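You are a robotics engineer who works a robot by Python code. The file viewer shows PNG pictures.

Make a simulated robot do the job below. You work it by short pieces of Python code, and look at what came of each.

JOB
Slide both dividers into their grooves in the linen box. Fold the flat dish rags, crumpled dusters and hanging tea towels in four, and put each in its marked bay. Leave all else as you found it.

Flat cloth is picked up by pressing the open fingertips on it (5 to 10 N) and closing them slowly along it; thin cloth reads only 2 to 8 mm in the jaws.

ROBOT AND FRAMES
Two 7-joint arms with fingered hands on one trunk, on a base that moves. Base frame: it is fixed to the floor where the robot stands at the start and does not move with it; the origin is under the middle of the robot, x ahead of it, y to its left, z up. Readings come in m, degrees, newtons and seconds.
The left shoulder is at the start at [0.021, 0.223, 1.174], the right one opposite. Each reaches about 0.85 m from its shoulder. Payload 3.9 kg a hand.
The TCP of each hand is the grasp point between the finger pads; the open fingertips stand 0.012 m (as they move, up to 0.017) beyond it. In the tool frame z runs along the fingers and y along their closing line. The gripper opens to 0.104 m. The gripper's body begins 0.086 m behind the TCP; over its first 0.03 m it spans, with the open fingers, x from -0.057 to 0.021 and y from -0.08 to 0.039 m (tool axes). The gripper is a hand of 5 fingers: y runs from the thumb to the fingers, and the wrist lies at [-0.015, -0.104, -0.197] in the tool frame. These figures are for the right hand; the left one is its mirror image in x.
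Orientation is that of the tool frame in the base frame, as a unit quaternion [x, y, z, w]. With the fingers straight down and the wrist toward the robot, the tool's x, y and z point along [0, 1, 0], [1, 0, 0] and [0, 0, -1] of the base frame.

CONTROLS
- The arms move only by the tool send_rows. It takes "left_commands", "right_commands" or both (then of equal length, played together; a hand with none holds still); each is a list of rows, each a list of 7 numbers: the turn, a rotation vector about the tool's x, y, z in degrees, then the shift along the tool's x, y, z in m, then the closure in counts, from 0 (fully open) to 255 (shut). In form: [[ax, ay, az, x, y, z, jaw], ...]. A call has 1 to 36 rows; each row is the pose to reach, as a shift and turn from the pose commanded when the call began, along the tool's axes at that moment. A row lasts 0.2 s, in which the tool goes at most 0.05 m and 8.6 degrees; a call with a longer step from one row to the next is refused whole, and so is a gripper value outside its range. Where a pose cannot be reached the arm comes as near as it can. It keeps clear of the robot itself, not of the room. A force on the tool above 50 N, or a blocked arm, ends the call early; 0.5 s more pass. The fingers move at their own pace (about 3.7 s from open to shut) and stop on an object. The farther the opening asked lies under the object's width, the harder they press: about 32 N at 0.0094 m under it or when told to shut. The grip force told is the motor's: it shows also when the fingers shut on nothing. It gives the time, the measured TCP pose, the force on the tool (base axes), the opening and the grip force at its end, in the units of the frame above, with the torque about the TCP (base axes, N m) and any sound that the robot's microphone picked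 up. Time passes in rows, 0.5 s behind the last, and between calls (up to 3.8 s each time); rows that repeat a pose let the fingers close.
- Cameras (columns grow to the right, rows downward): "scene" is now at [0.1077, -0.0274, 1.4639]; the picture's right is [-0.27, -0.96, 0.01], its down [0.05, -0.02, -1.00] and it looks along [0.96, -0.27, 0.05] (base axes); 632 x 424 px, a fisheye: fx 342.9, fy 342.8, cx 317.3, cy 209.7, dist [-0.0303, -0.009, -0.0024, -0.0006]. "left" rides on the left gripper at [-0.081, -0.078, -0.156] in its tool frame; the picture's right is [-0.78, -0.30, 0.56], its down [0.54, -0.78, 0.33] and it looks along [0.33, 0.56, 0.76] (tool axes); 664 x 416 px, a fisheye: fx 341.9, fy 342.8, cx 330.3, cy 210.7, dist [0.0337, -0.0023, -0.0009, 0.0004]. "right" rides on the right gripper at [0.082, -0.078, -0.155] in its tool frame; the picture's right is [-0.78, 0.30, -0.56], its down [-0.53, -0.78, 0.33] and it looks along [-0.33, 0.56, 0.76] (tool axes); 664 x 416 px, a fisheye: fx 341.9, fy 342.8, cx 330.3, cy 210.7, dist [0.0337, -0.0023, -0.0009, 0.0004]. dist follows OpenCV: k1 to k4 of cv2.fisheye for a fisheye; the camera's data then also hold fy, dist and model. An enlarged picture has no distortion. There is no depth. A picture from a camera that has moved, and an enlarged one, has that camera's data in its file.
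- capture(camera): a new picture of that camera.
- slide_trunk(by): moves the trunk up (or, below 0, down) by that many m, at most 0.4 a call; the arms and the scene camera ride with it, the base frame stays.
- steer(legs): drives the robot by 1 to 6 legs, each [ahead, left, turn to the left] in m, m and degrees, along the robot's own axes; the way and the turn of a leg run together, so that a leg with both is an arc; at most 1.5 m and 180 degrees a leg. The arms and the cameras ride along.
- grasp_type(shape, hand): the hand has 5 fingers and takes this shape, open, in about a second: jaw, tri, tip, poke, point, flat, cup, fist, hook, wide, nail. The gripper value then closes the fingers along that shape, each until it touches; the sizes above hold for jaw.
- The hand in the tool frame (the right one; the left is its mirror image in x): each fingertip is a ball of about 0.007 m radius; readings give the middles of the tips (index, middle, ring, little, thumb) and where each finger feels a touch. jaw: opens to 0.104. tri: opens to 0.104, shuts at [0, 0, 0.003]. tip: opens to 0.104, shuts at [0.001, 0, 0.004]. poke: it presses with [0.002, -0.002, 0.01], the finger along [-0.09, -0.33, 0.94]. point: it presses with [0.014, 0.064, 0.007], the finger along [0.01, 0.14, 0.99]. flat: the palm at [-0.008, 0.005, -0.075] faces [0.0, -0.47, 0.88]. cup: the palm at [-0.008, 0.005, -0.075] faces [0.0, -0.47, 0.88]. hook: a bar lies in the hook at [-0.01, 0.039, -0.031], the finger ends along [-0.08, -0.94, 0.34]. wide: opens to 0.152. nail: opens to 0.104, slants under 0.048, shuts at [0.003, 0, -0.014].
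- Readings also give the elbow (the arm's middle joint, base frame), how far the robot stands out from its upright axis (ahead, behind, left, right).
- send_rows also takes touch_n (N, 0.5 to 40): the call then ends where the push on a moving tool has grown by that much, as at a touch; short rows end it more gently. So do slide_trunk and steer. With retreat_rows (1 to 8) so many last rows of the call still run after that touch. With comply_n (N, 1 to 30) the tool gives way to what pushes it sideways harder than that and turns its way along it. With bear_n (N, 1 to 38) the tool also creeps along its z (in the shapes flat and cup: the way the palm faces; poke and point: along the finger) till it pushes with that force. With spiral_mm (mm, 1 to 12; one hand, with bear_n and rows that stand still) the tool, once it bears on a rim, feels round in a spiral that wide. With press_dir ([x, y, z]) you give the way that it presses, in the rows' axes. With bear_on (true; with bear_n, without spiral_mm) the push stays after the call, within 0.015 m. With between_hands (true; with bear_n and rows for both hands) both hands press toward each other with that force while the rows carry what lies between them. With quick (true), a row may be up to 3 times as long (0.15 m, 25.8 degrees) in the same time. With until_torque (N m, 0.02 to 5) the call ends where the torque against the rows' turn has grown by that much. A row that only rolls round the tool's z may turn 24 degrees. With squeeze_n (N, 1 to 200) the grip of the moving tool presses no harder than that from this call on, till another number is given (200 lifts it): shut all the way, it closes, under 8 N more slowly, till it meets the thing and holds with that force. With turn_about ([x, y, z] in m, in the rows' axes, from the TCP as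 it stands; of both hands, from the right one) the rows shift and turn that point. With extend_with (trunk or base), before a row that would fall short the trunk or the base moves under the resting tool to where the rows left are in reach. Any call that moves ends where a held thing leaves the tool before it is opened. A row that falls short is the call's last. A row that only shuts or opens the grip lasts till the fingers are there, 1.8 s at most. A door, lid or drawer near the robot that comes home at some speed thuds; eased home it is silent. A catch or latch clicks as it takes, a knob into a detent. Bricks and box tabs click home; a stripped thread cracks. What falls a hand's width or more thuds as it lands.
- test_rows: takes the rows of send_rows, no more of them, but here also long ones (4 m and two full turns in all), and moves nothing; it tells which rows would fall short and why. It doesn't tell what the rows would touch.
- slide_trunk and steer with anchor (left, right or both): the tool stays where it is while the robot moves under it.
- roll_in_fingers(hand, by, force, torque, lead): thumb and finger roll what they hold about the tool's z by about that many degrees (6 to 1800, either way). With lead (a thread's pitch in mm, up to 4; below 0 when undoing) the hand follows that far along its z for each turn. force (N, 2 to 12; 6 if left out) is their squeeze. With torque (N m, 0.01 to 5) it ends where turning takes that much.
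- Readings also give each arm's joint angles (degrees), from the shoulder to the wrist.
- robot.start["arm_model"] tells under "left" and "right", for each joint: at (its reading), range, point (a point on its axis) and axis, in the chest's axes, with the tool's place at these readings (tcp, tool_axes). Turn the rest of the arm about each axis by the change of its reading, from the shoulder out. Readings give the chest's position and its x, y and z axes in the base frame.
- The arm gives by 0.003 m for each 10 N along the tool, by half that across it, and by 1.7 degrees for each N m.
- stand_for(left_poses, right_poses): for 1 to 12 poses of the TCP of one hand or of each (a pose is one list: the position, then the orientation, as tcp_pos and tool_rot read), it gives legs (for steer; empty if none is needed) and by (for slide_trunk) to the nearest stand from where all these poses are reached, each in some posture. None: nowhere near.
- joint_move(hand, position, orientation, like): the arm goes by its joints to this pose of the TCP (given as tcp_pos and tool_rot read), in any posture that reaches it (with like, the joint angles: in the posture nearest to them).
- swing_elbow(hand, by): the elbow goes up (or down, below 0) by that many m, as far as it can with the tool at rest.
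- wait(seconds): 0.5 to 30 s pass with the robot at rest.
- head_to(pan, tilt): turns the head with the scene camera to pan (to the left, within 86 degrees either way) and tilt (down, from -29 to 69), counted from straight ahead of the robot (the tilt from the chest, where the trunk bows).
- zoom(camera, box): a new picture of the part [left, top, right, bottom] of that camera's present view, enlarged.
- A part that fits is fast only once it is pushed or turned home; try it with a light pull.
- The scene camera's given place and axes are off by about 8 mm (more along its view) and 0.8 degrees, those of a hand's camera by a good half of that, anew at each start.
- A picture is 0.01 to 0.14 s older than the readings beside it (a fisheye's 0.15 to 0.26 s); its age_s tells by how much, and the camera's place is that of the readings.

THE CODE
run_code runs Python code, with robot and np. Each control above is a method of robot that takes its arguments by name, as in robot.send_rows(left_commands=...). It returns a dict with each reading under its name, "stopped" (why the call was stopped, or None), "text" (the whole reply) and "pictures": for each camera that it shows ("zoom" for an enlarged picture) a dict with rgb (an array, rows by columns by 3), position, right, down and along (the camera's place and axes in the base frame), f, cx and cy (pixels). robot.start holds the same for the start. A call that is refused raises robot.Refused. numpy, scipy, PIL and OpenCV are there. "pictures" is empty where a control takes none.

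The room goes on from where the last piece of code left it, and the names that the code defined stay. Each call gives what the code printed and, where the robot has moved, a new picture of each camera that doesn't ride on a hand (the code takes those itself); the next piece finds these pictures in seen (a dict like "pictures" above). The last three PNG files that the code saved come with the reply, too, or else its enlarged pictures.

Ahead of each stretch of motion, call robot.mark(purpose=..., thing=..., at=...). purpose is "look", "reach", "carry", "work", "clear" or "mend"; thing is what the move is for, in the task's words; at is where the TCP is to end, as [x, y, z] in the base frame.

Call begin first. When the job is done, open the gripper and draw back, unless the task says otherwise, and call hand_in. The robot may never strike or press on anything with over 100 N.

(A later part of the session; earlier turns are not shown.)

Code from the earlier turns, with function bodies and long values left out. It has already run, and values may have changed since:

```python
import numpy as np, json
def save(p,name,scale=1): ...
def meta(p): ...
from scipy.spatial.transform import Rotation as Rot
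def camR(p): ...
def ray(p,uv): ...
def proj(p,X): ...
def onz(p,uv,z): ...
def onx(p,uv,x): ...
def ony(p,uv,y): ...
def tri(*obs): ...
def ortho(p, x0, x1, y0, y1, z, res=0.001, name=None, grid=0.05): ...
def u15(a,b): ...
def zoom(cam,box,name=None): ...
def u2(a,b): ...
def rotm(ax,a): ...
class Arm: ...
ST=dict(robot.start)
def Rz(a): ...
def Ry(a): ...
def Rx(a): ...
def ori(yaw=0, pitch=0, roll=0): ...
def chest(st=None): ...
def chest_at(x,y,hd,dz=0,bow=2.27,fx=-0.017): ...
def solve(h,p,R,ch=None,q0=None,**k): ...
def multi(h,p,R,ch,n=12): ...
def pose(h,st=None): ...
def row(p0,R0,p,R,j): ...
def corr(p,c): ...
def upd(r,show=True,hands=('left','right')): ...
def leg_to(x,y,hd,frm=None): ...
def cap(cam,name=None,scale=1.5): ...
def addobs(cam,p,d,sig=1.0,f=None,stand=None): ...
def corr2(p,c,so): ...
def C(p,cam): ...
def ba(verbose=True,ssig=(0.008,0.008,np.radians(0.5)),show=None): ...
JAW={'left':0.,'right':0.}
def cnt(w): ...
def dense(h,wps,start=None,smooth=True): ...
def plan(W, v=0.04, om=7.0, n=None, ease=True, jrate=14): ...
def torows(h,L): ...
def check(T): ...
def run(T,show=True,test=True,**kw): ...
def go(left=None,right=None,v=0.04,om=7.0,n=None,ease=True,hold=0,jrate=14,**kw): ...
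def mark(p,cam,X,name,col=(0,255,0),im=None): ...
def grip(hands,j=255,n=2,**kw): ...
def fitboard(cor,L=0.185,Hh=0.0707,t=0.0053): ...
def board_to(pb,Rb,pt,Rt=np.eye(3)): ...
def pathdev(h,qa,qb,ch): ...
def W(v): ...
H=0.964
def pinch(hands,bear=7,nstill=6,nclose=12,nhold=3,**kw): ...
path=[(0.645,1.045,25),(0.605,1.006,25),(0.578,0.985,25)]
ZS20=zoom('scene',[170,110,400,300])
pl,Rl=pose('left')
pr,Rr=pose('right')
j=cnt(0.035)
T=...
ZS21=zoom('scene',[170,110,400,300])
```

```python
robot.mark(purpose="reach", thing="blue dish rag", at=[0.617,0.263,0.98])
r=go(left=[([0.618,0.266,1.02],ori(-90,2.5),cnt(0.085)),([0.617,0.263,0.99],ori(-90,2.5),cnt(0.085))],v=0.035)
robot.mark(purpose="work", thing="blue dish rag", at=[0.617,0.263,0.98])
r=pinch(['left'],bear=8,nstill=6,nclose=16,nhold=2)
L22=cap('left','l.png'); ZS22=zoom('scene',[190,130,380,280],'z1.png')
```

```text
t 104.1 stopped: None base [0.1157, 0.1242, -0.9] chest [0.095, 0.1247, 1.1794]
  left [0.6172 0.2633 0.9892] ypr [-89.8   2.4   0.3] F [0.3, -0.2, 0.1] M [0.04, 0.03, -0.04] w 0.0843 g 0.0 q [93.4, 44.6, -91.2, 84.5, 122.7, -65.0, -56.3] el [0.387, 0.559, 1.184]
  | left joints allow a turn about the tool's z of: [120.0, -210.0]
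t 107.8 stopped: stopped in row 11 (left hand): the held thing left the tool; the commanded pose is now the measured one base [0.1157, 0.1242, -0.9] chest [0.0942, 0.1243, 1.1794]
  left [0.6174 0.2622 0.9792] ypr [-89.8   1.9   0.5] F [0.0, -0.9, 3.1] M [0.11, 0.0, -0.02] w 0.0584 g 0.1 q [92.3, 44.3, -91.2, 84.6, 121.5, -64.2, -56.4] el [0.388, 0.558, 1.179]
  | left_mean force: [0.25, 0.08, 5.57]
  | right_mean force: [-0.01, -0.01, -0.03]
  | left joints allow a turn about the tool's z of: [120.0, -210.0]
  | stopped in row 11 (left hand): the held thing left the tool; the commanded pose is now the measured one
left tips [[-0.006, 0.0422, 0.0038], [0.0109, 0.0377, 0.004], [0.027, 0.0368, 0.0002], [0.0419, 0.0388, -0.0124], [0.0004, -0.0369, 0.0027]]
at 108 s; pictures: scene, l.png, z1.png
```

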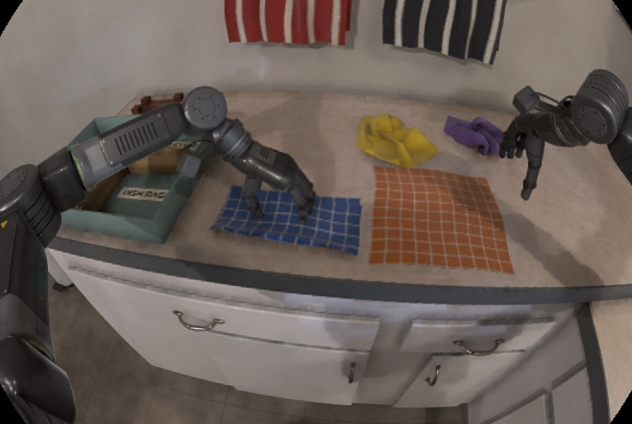

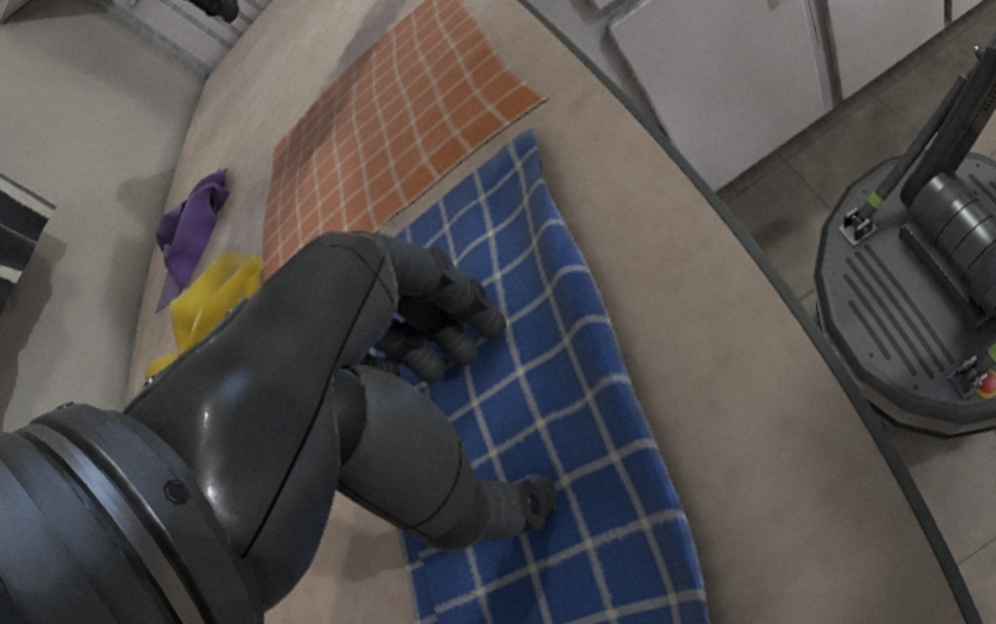

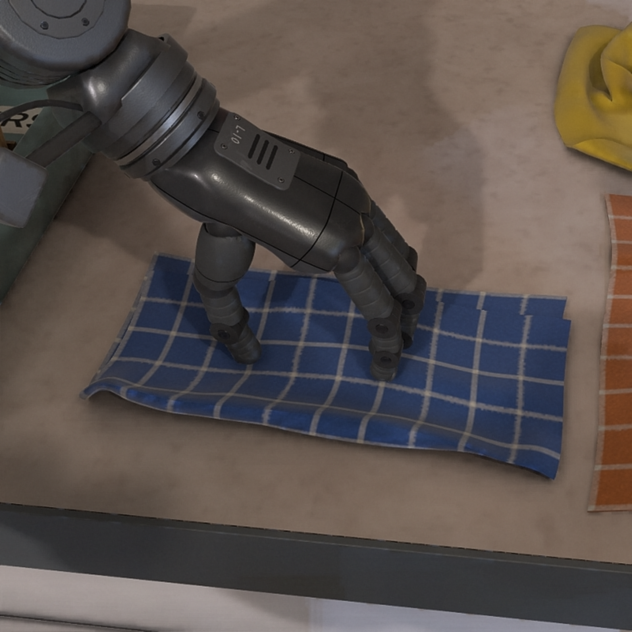

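```python
ortho(C(ZS22,'scene'),0.48,0.80,0.08,0.46,H+0.006,res=0.0005,name='o.png');
JAW['left']=cnt(0.0584)
robot.mark(purpose="mend", thing="blue dish rag", at=[0.617,0.251,0.979])
p,R=pose('left')
T={'left':[(p+[0,0,0.006],ori(-90,1.5),cnt(0.0584))]+[(np.array([0.617,0.262-0.011*s,0.9865-0.003*s*s]),ori(-90,1.5-0.5*s),cnt(0.088)) for s in np.linspace(0.2,1,5)]}
r=run(T)
def wrench(h): return np.array(ST[h+'_wrist_force'],float),np.array(ST[h+'_moment'],float)
def press(hands,bear=8,n=6,show=True):
    W0={h:wrench(h) for h in hands}
    r=upd(robot.send_rows(**{h+'_commands':[[0,0,0,0,0,0,float(JAW[h])]]*n for h in hands},bear_n=bear),show,hands)
    out={}
    for h in hands:
        F,M=wrench(h); F=F-W0[h][0]; M=M-W0[h][1]; p,R=pose(h)
        c=np.array([-M[1],M[0],0])/max(F[2],0.5); ct=R.T@c; out[h]=ct[:2]
        print(h,'F',F,'centre of pressure (tool x,y)',ct[:2].round(4),'tips',ST[h+'_fingertips'])
    return out
cop=press(['left'])
```

```text
t 109.8 stopped: None base [0.1157, 0.1242, -0.9] chest [0.0949, 0.1246, 1.1794]
  left [0.6175 0.2521 0.9815] ypr [-89.8   1.1  -0.1] F [0.4, -0.1, 0.3] M [0.03, 0.05, -0.04] w 0.0903 g 0.0 q [92.8, 42.7, -91.2, 84.2, 120.8, -64.7, -54.4] el [0.394, 0.551, 1.181]
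  | left joints allow a turn about the tool's z of: [120.0, -210.0]
t 111.5 stopped: None base [0.1157, 0.1242, -0.9] chest [0.094, 0.1245, 1.1794]
  left [0.6181 0.2518 0.9783] ypr [-90.1   0.8   0.2] F [-0.2, 0.3, 6.9] M [0.27, 0.07, -0.01] w 0.0874 g 1.2 q [92.4, 42.4, -91.2, 84.0, 120.2, -64.6, -54.7] el [0.395, 0.549, 1.18]
  | left_mean force: [0.0, 0.7, 6.31]
  | right_mean force: [0.07, -0.08, -0.11]
  | left joints allow a turn about the tool's z of: [120.0, -210.0]
left F [-0.6  0.4  6.6] centre of pressure (tool x,y) [-0.0031 -0.0364] tips [[-0.0055, 0.0479, 0.0048], [0.011, 0.0488, 0.0045], [0.0275, 0.0457, -0.0006], [0.0415, 0.0471, -0.0144], [0.0007, -0.05, 0.0031]]
at 112 s; pictures: scene, o.png
```

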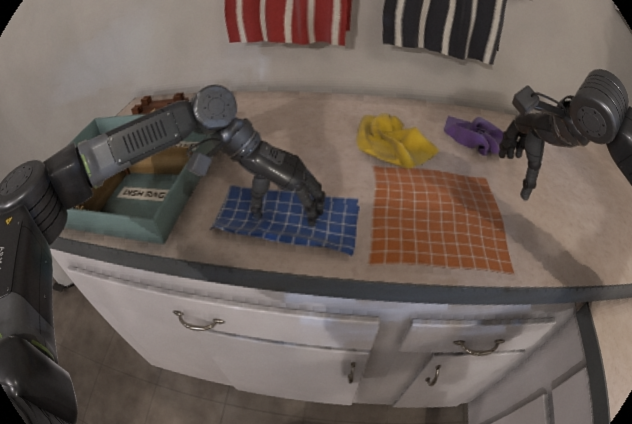

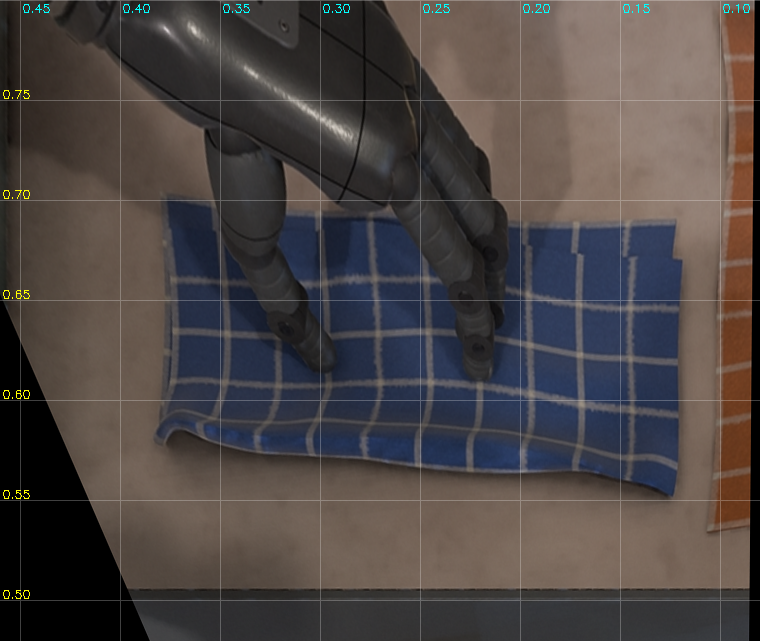

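```python
W0L=(np.array([0.4,-0.1,0.3]),np.array([0.03,0.05,-0.04]))
def cop_now(h,W0):
    F,M=wrench(h); F=F-W0[0]; M=M-W0[1]; p,R=pose(h); return F,(R.T@(np.array([-M[1],M[0],0])/max(F[2],0.5)))[:2]
# pitch about tool x: positive pitch = rotation vector -x
print(Rot.from_matrix(ori(-90,0).T@ori(-90,1)).as_rotvec(degrees=True))
r=upd(robot.send_rows(left_commands=[[0.7,0,0,0,0,0,JAW['left']]]*4,bear_n=9),hands=['left'])
print(cop_now('left',W0L))
```

```text
[-1.  0.  0.]
t 112.6 stopped: None base [0.1157, 0.1242, -0.9] chest [0.0938, 0.1244, 1.1794]
  left [0.6182 0.2507 0.9777] ypr [-90.    0.5   0.3] F [-0.5, 0.3, 7.9] M [-0.02, 0.0, -0.02] w 0.0837 g 1.0 q [92.5, 42.2, -91.3, 84.1, 119.8, -64.4, -54.3] el [0.396, 0.548, 1.18]
  | left_mean force: [-0.64, 0.25, 7.99]
  | right_mean force: [0.0, -0.12, -0.12]
  | left joints allow a turn about the tool's z of: [120.0, -210.0]
(array([-0.9,  0.4,  7.6]), array([0.0066, 0.0066]))
at 113 s; pictures: scene
```

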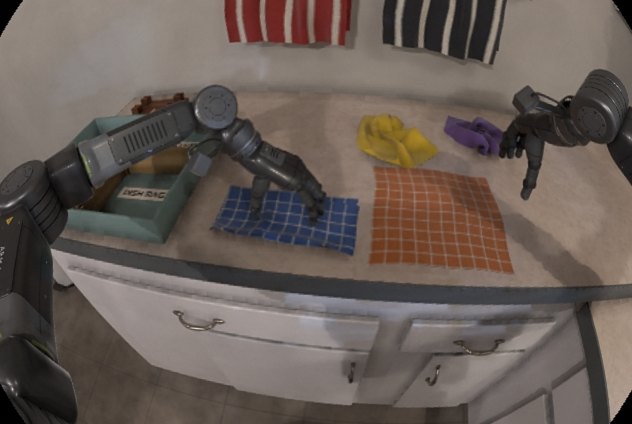

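```python
robot.mark(purpose="work", thing="blue dish rag", at=[0.617,0.251,0.978])
r=pinch(['left'],bear=9,nstill=1,nclose=20,nhold=2)
print(cop_now('left',W0L))
L23=cap('left','l.png'); ZS23=zoom('scene',[190,130,380,280],'z1.png')
```

```text
t 121.6 stopped: None base [0.1158, 0.1242, -0.9] chest [0.0941, 0.1242, 1.1794]
  left [0.6188 0.2503 0.9779] ypr [-89.9   0.7   0.5] F [2.3, -1.0, 9.4] M [-0.1, 0.06, -0.01] w 0.0093 g 31.9 q [92.1, 42.3, -90.8, 84.1, 119.7, -64.5, -54.3] el [0.396, 0.549, 1.179]
  | left_mean force: [0.35, -0.47, 8.5]
  | right_mean force: [-0.01, -0.09, -0.05]
  | left joints allow a turn about the tool's z of: [120.0, -210.0]
left tips [[-0.0135, 0.0127, 0.0027], [0.011, 0.0129, 0.0038], [0.0282, 0.0101, 0.001], [0.0426, 0.01, -0.0121], [-0.0055, -0.0044, -0.0006]]
(array([ 1.9, -0.9,  9.1]), array([-0.0011,  0.0143]))
at 122 s; pictures: scene, l.png, z1.png
```

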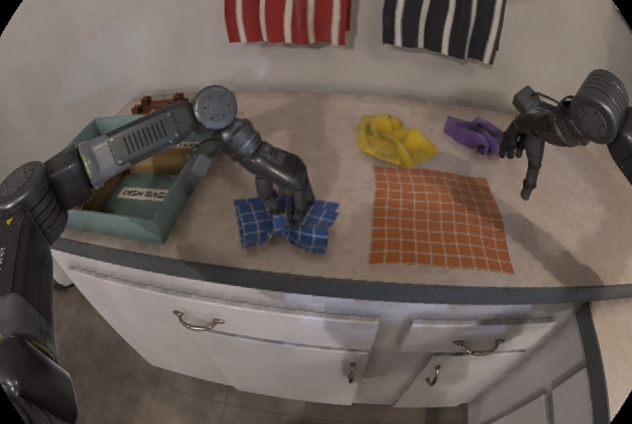

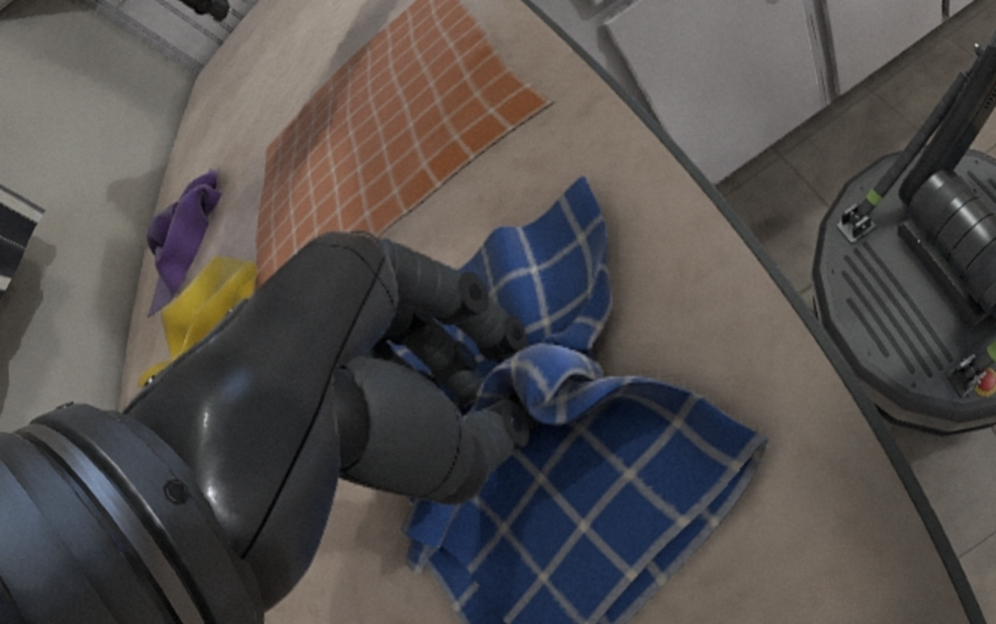

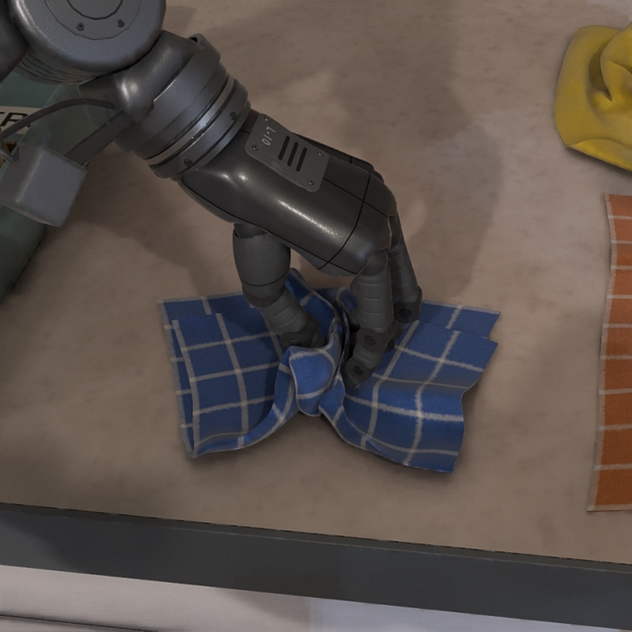

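```python
robot.mark(purpose="carry", thing="blue dish rag", at=[0.60,0.30,1.16])
r=go(left=[([0.618,0.252,1.04],ori(-90,0.5)),([0.605,0.28,1.14],ori(-75,0))],v=0.025)
L24=cap('left','l.png'); R24=cap('right','r.png'); ZS24=zoom('scene',[160,70,380,280],'z1.png')
```

```text
t 123.9 stopped: None base [0.1157, 0.1242, -0.9] chest [0.0944, 0.1249, 1.1797]
  left [0.6047 0.2807 1.1341] ypr [-75.2  -0.5  -0.5] F [0.1, -0.1, -0.3] M [0.01, 0.01, -0.04] w 0.0056 g 32.2 q [108.8, 46.9, -87.0, 87.4, 120.5, -74.4, -31.8] el [0.368, 0.569, 1.249]
  | left joints allow a turn about the tool's z of: [70.0, -210.0]
at 125 s; pictures: scene, l.png, r.png, z1.png
```

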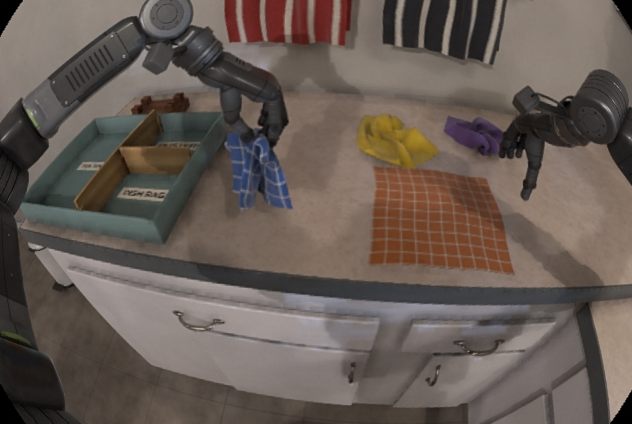

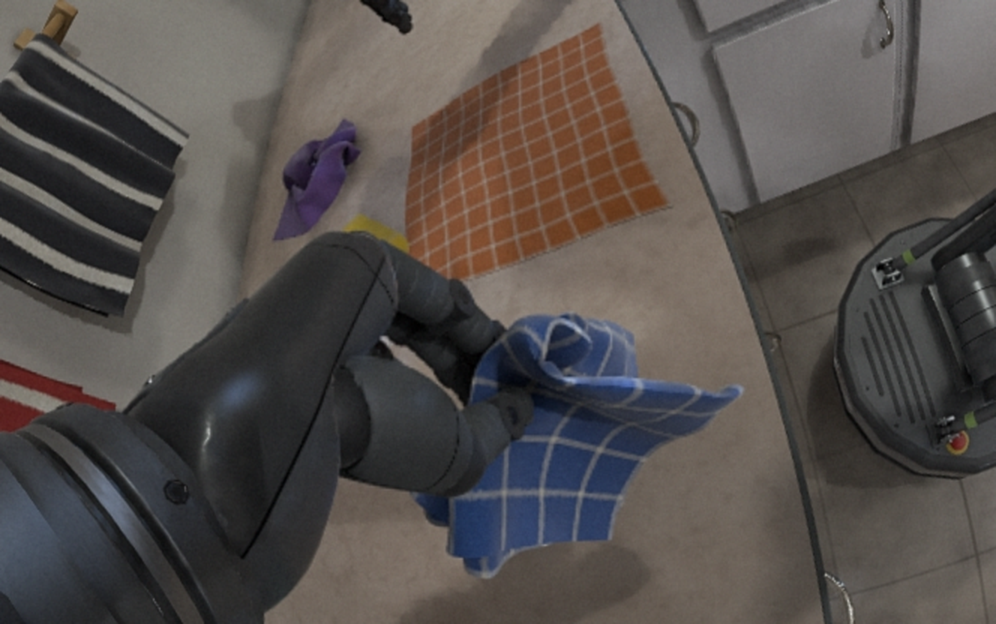

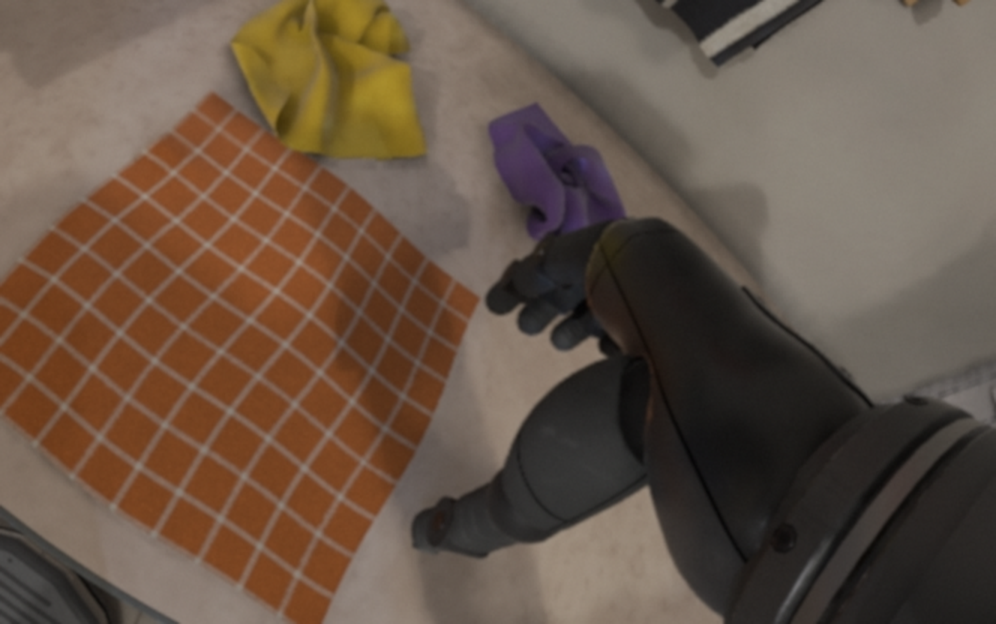

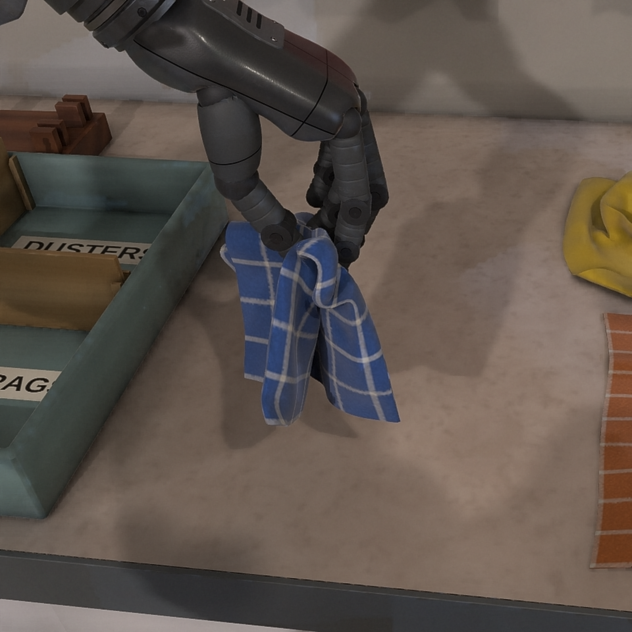

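```python
a=zoom('left',[255,190,510,400],'z1.png'); b=zoom('scene',[210,115,310,220],'z2.png')
```

```text
at 126 s; pictures: z1.png, z2.png
```

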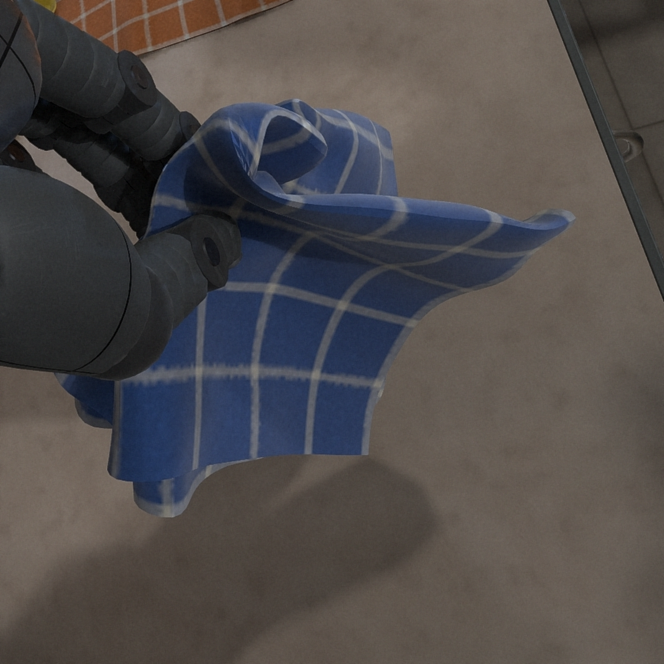

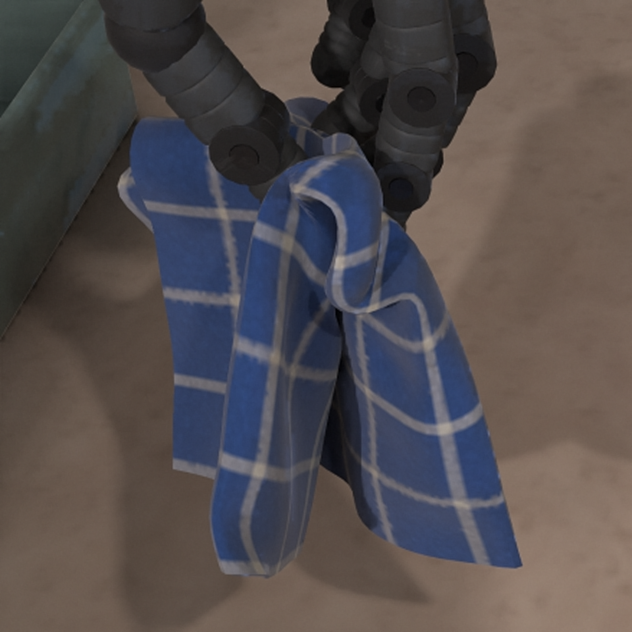

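```python
p,R=pose('left')
for sb,la in [((521,567),(394,140)),((240,575),(575,215)),((174,468),(368,455)),((135,125),(110,475))]:
    X,e=tri((C(b,'scene'),sb),(C(a,'left'),la)); print(X,e,R.T@(X-p))
robot.mark(purpose="carry", thing="blue dish rag", at=[0.672,0.553,1.0])
T=plan({'left':[([0.53,0.38,1.165],ori(-45)),([0.475,0.51,1.14],ori(-10)),([0.49,0.553,1.12],ori(0))]},v=0.035); print(check(T))
```

```text
[0.5721 0.2286 1.0416] [0.0027, 0.0027] [-0.044   0.0429  0.0926]
[0.5192 0.2825 1.0849] [0.0016, 0.0016] [-0.0818 -0.0231  0.0502]
[0.6035 0.3326 1.0412] [0.0007, 0.0007] [ 0.013  -0.0496  0.0933]
[0.634  0.333  1.1349] [0.0015, 0.0015] [ 0.0417 -0.0431 -0.0008]
every row is in reach
left fingertips at the last pose, as now bent (base frame): [[0.505, 0.546, 1.115], [0.502, 0.564, 1.116], [0.497, 0.581, 1.118], [0.498, 0.595, 1.131], [0.489, 0.548, 1.119]]
at 126 s; pictures: scene
```

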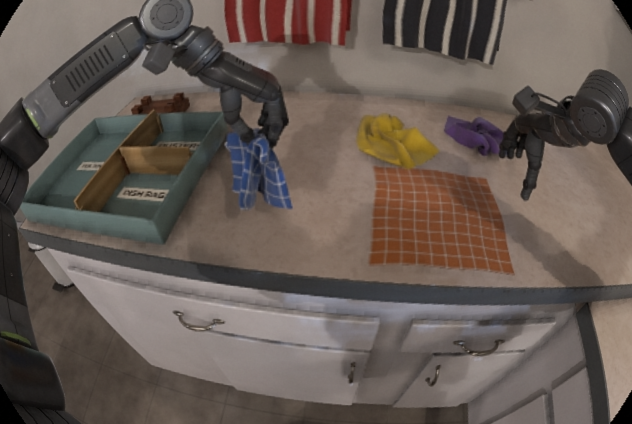

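```python
yb=0.563
T=plan({'left':[([0.525,0.38,1.15],ori(-45)),([0.47,0.51,1.125],ori(-10)),([0.485,yb,1.103],ori(0,-3)),([0.55,yb,1.095],ori(0,-10)),([0.60,yb,1.075],ori(0,-15)),([0.638,yb,1.035],ori(0,-15)),([0.655,yb,1.0],ori(0,-15))]},v=0.03); print(len(T['left']))
r=run(T)
L25=cap('left','l.png'); ZS25=zoom('scene',[60,100,230,260],'z1.png')
```

```text
21
t 130.3 stopped: None base [0.1157, 0.1242, -0.9] chest [0.0944, 0.1257, 1.1791]
  left [0.6553 0.5639 0.9994] ypr [ -0.1 -14.9  -0. ] F [0.3, 0.0, 0.0] M [0.0, 0.02, -0.01] w 0.004 g 31.7 q [103.3, 63.0, -99.5, 75.6, 89.5, -70.2, 13.9] el [0.305, 0.628, 1.207]
  | left joints allow a turn about the tool's z of: [60.0, -120.0]
at 130 s; pictures: scene, l.png, z1.png
```

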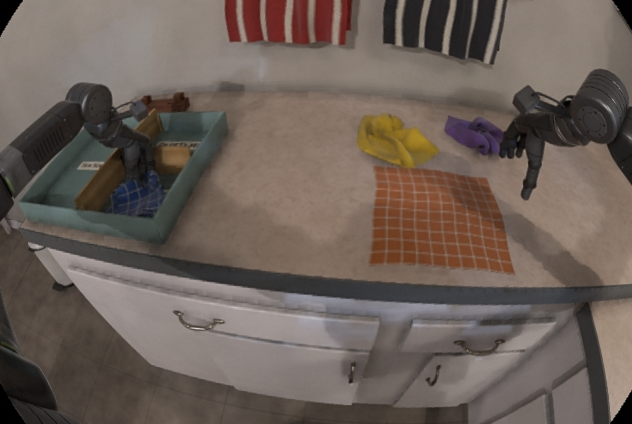

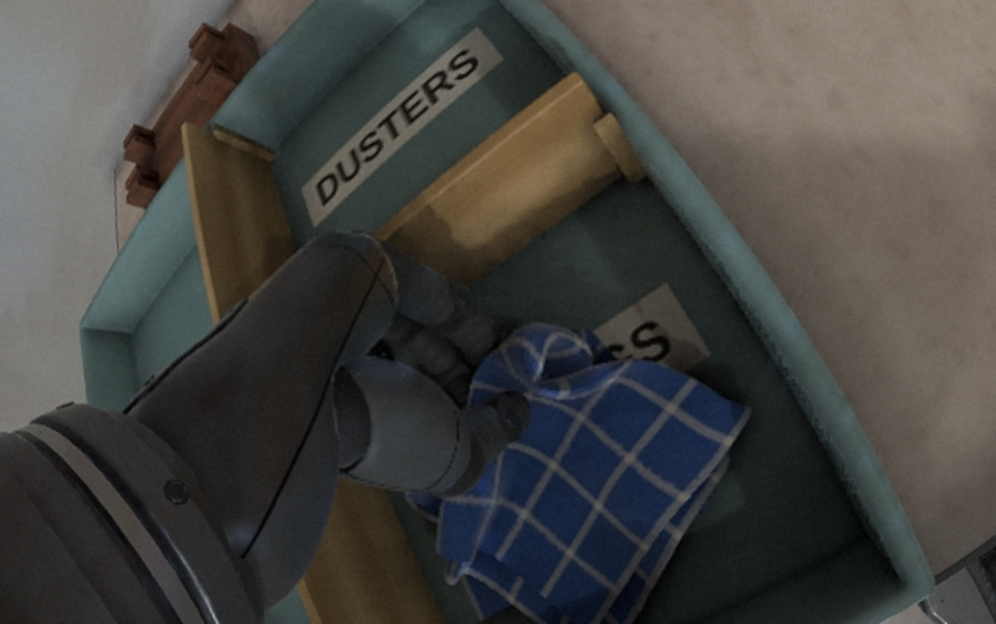

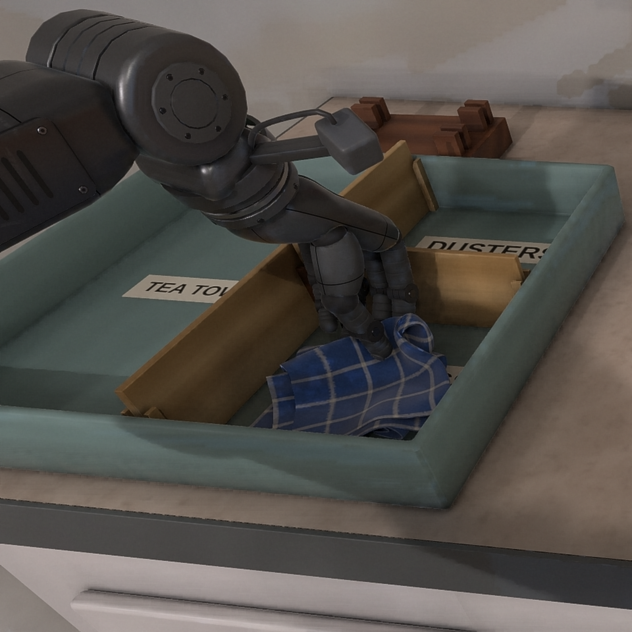

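```python
cl=C(L25,'left')
print([onz(cl,u15(*uv),0.985) for uv in [(749,408),(620,622),(440,555),(480,620)]])
robot.mark(purpose="carry", thing="blue dish rag", at=[0.668,0.558,0.994])
r=go(left=[([0.668,0.559,0.995],ori(0,-10))],v=0.012)
robot.mark(purpose="clear", thing="blue dish rag", at=[0.66,0.50,1.12])
p,R=pose('left'); j=cnt(0.03); JAW['left']=j
T=plan({'left':[(p+[0,0,0.045],ori(0,-8),cnt(0.04)),([0.665,0.54,1.10],ori(0,-3),cnt(0.06))]},v=0.03)
T['left']=[(p,R,j)]+T['left']
r=run(T)
L26=cap('left','l.png'); ZS26=zoom('scene',[60,100,230,260],'z1.png')
```

```text
[array([0.6102, 0.4845, 0.985 ]), array([0.5583, 0.5672, 0.985 ]), array([0.6147, 0.6322, 0.985 ]), array([0.5798, 0.6279, 0.985 ])]
t 131.4 stopped: None base [0.1157, 0.1242, -0.9] chest [0.0939, 0.1257, 1.1795]
  left [0.6676 0.5588 0.9957] ypr [ 0.4 -9.9  0. ] F [-1.4, 0.3, 0.0] M [0.0, -0.01, 0.01] w 0.004 g 32.4 q [103.5, 63.9, -101.2, 78.3, 87.4, -64.0, 16.9] el [0.3, 0.631, 1.207]
  | left_touch: [-, [0.0127, 0.0486, -0.0321], -, -, -]
  | left joints allow a turn about the tool's z of: [70.0, -120.0]
t 134.1 stopped: None base [0.1157, 0.1242, -0.9] chest [0.0944, 0.1256, 1.1792]
  left [0.6657 0.5398 1.0996] ypr [-0.2 -3.  -0.2] F [0.3, -0.1, -0.3] M [0.01, 0.03, -0.02] w 0.0597 g 0.0 q [113.6, 65.2, -97.5, 83.5, 86.4, -70.8, 20.0] el [0.286, 0.634, 1.233]
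  | left joints allow a turn about the tool's z of: [80.0, -130.0]
at 134 s; pictures: scene, l.png, z1.png
```

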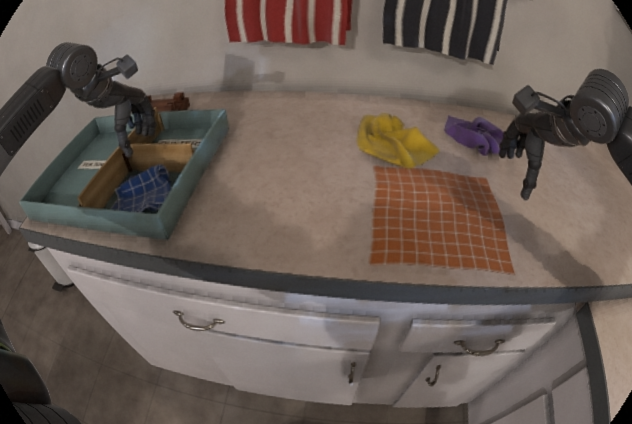

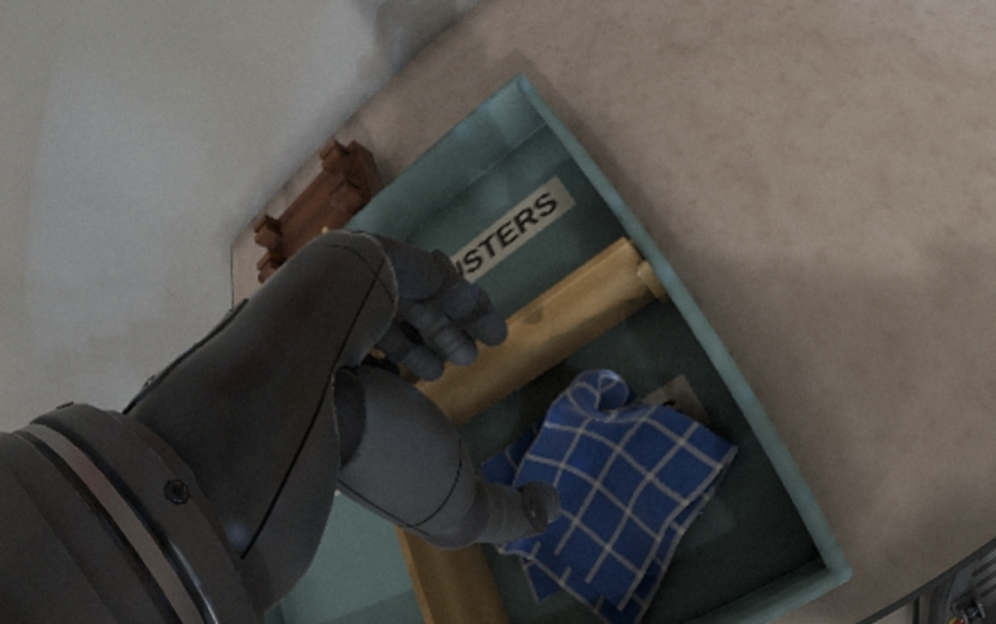

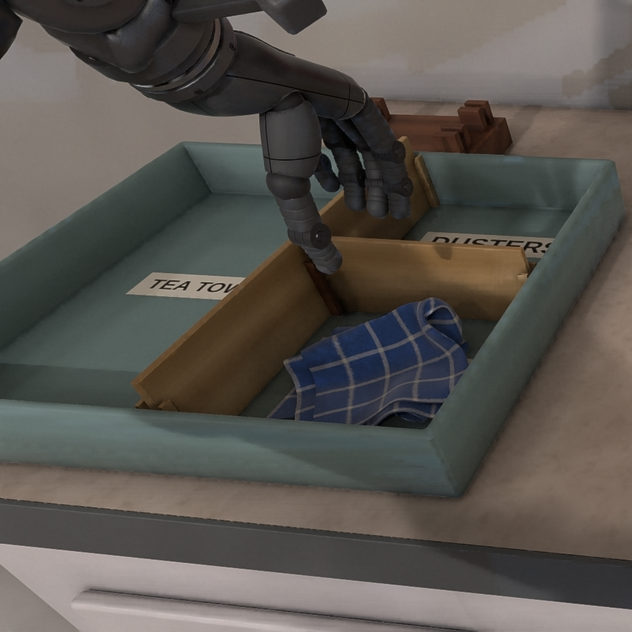

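```python
a=zoom('left',[300,225,510,416],'z1.png'); b=zoom('scene',[95,150,185,230],'z2.png')
ortho(C(a,'left'),0.52,0.76,0.44,0.68,0.99,res=0.0004,name='o.png');
cl=C(L26,'left'); print([onz(cl,u15(*uv),1.026) for uv in [(521,73),(851,577)]],[onz(C(L25,'left'),u15(*uv),1.026) for uv in [(935,588)]])
```

```text
[array([0.9184, 0.4625, 1.026 ]), array([0.544 , 0.4559, 1.026 ])] [array([0.5358, 0.4593, 1.026 ])]
at 134 s; pictures: z1.png, z2.png, o.png
```

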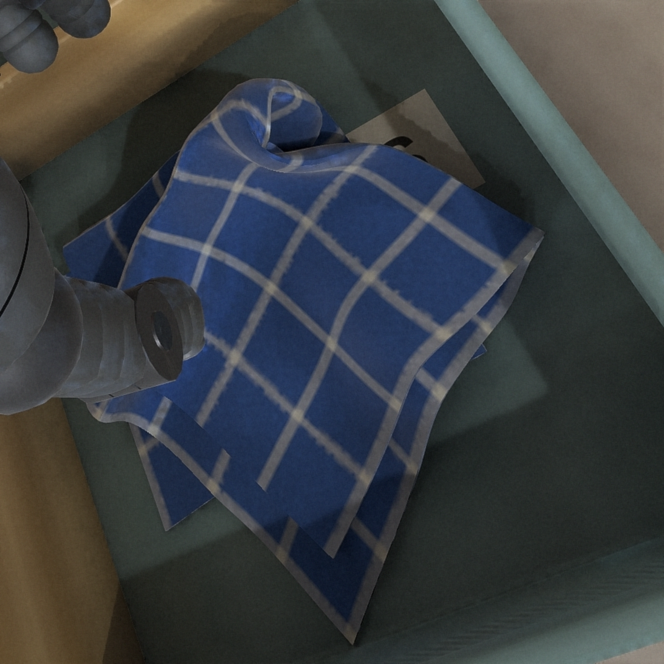

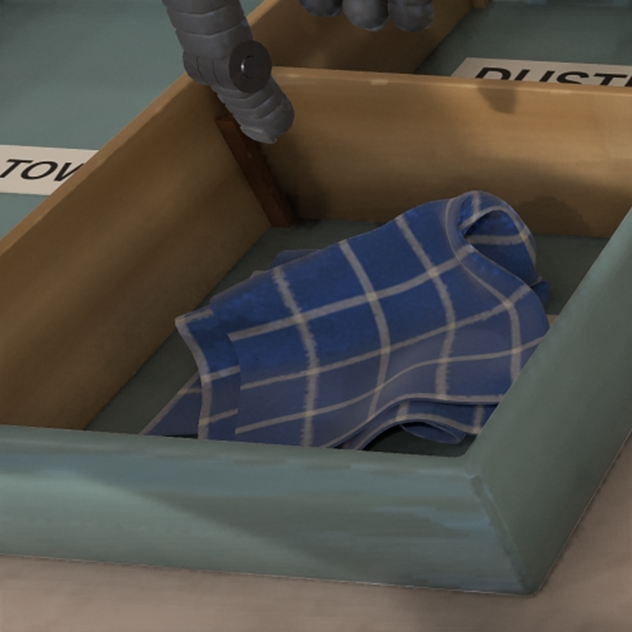

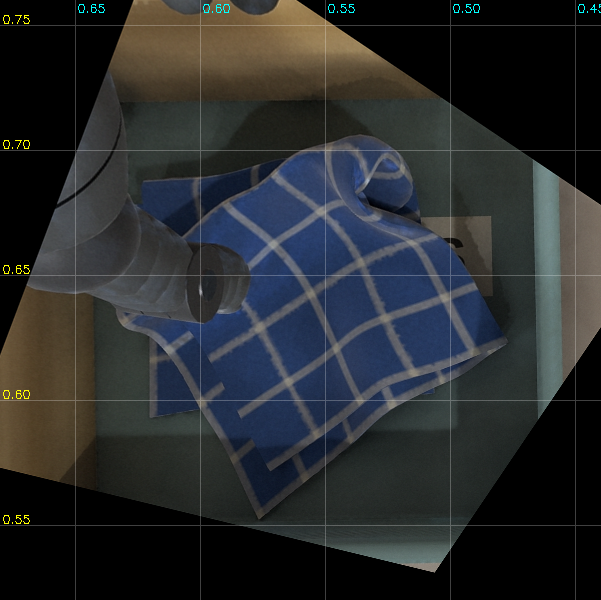

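```python
robot.mark(purpose="mend", thing="blue dish rag", at=[0.59,0.553,0.985])
r=upd(robot.grasp_type(shape='tip',hand='left'),hands=['left']); JAW['left']=0
print(ST['left_fingertips'])
L27=cap('left','l.png'); b=zoom('scene',[70,70,190,190],'z1.png')
for sb,la in [((178,320),(88,404)),((470,192),(250,82)),((372,296),(272,290)),((310,370),(235,357)),((385,355),(300,415))]:
    print(tri((C(ZS26,'scene'),tuple(proj(C(ZS26,'scene'),[0,0,0])[0]*0+sb)),(C(a,'left'),la)) if False else '',end='')
```

```text
t 135.0 stopped: None base [0.1157, 0.1242, -0.9] chest [0.0944, 0.1257, 1.1792]
  left [0.6658 0.5402 1.1   ] ypr [-0.2 -3.1 -0.2] F [0.2, -0.2, -0.2] M [0.03, 0.02, 0.0] w 0.0943 g 0.0 q [113.6, 65.2, -97.4, 83.3, 86.5, -70.9, 19.8] el [0.287, 0.634, 1.233]
[[0.0, 0.0531, 0.0033], [0.0092, -0.0029, -0.0455], [0.0248, -0.0075, -0.0524], [0.0357, -0.0091, -0.0583], [0.0003, -0.0585, 0.0022]]
at 135 s; pictures: scene, l.png, z1.png
```

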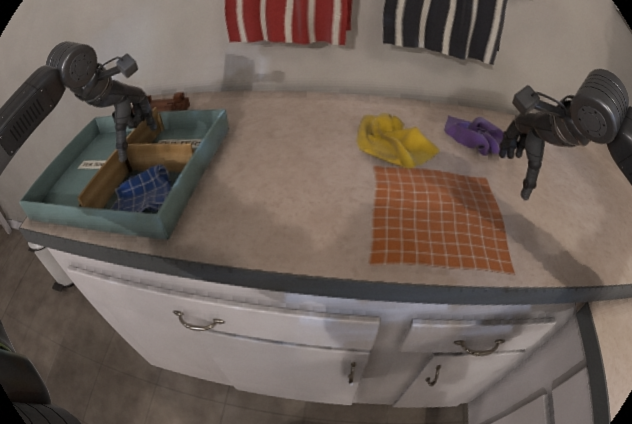

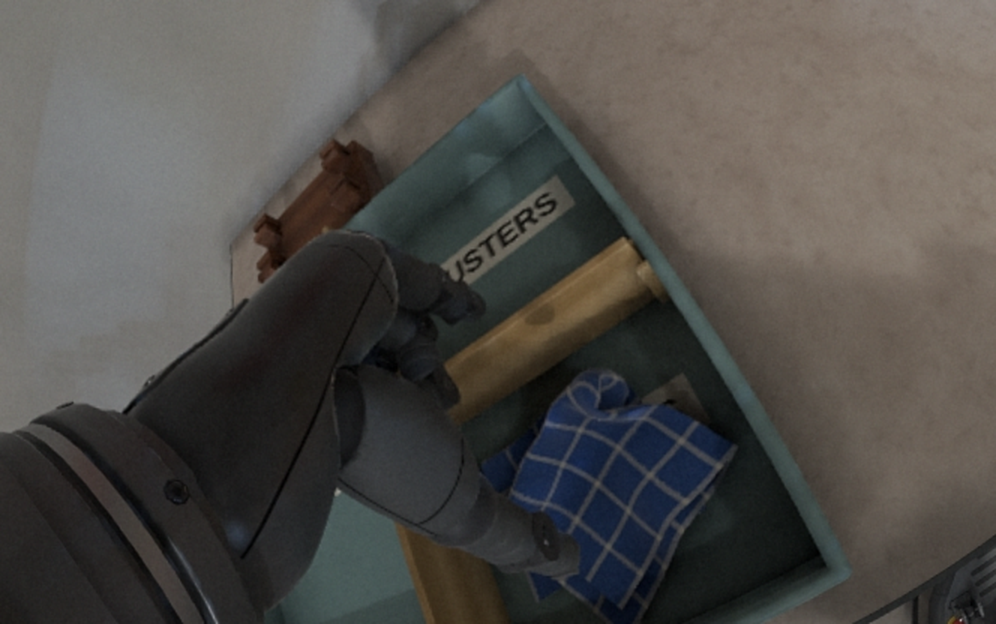

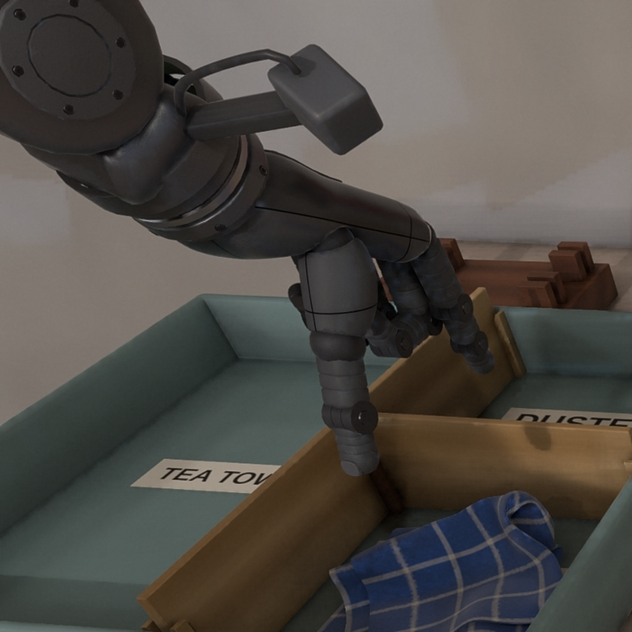

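```python
b=zoom('scene',[95,150,185,230],'z2.png')
for sb,la in [((178,320),(88,404)),((305,316),(235,357)),((373,297),(272,290)),((385,355),(333,342)),((310,372),(300,415)),((434,274),(308,220)),((450,333),(372,278)),((447,398),(440,337)),((375,412),(397,405)),((465,458),(482,353))]:
    print(sb,tri((C(b,'scene'),sb),(C(a,'left'),la)))
```

```text
(178, 320) (array([0.6347, 0.629 , 0.9967]), [0.0003, 0.0003])
(305, 316) (array([0.6263, 0.5668, 1.0115]), [0.0001, 0.0001])
(373, 297) (array([0.6381, 0.5473, 1.0124]), [0.0006, 0.0006])
(385, 355) (array([0.6211, 0.5403, 0.9994]), [0.0019, 0.0019])
(310, 372) (array([0.6069, 0.5584, 1.0023]), [0.0009, 0.0009])
(434, 274) (array([0.6496, 0.5278, 1.0158]), [0.0001, 0.0001])
(450, 333) (array([0.6318, 0.5203, 1.0024]), [0.0026, 0.0026])
(447, 398) (array([0.6116, 0.5147, 0.9896]), [0.0016, 0.0016])
(375, 412) (array([0.6001, 0.5346, 0.9915]), [0.001, 0.001])
(465, 458) (array([0.6041, 0.5115, 0.9671]), [0.0006, 0.0006])
at 135 s; pictures: z2.png
```

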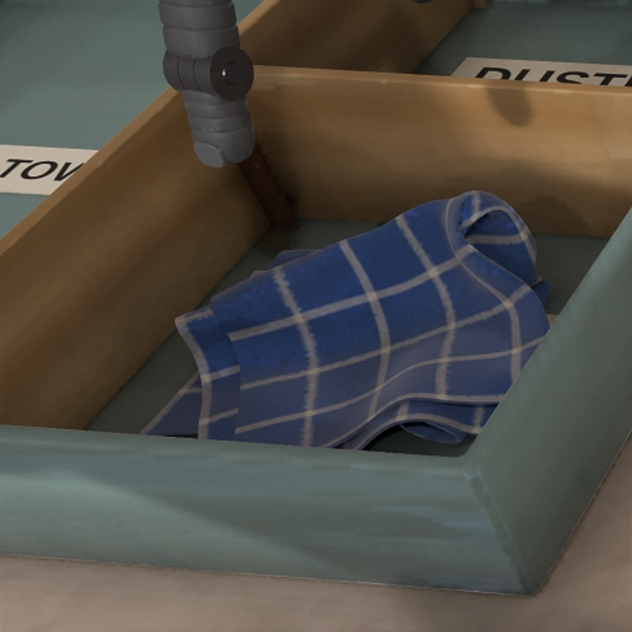

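```python
robot.mark(purpose="mend", thing="blue dish rag", at=[0.592,0.551,0.987])
r=go(left=[([0.605,0.55,1.075],ori(-55,0.5),cnt(0.055)),([0.593,0.551,1.04],ori(-69,0.5),cnt(0.048)),([0.592,0.551,1.0],ori(-69,0.5),cnt(0.048))],v=0.03)
print(ST['left_fingertips']); W0L=wrench('left')
cop=press(['left'],bear=7,n=8)
L28=cap('left','l.png'); b=zoom('scene',[80,130,190,230],'z1.png')
```

```text
t 139.5 stopped: None base [0.1157, 0.1242, -0.9] chest [0.0942, 0.1259, 1.1795]
  left [0.5922 0.5506 0.9997] ypr [-69.1   0.6   0.2] F [0.1, -0.2, -0.1] M [0.02, 0.01, -0.02] w 0.0479 g 0.1 q [94.7, 71.6, -90.1, 73.7, 124.8, -77.5, -69.3] el [0.263, 0.65, 1.184]
  | left joints allow a turn about the tool's z of: [100.0, -230.0]
[[0.0, 0.0315, 0.0036], [0.0088, -0.004, -0.0468], [0.0253, -0.007, -0.0557], [0.0359, -0.0079, -0.0614], [0.0, -0.0306, 0.0034]]
t 141.3 stopped: None base [0.1157, 0.1242, -0.9] chest [0.0934, 0.1253, 1.1796]
  left [0.592  0.55   0.9859] ypr [-69.1   0.9   0.4] F [-0.4, -0.5, 6.3] M [0.01, -0.03, -0.01] w 0.048 g 0.0 q [92.6, 71.7, -90.0, 73.7, 125.3, -75.7, -70.7] el [0.263, 0.65, 1.18]
  | left_mean force: [0.11, -0.21, 1.84]
  | right_mean force: [-0.12, -0.04, -0.06]
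  | left joints allow a turn about the tool's z of: [100.0, -230.0]
left F [-0.5 -0.3  6.4] centre of pressure (tool x,y) [0.0053 0.0037] tips [[0.0005, 0.0302, 0.0037], [0.0088, -0.004, -0.0468], [0.0253, -0.007, -0.0557], [0.0359, -0.0079, -0.0614], [0.0, -0.0317, 0.0028]]
at 141 s; pictures: scene, l.png, z1.png
```

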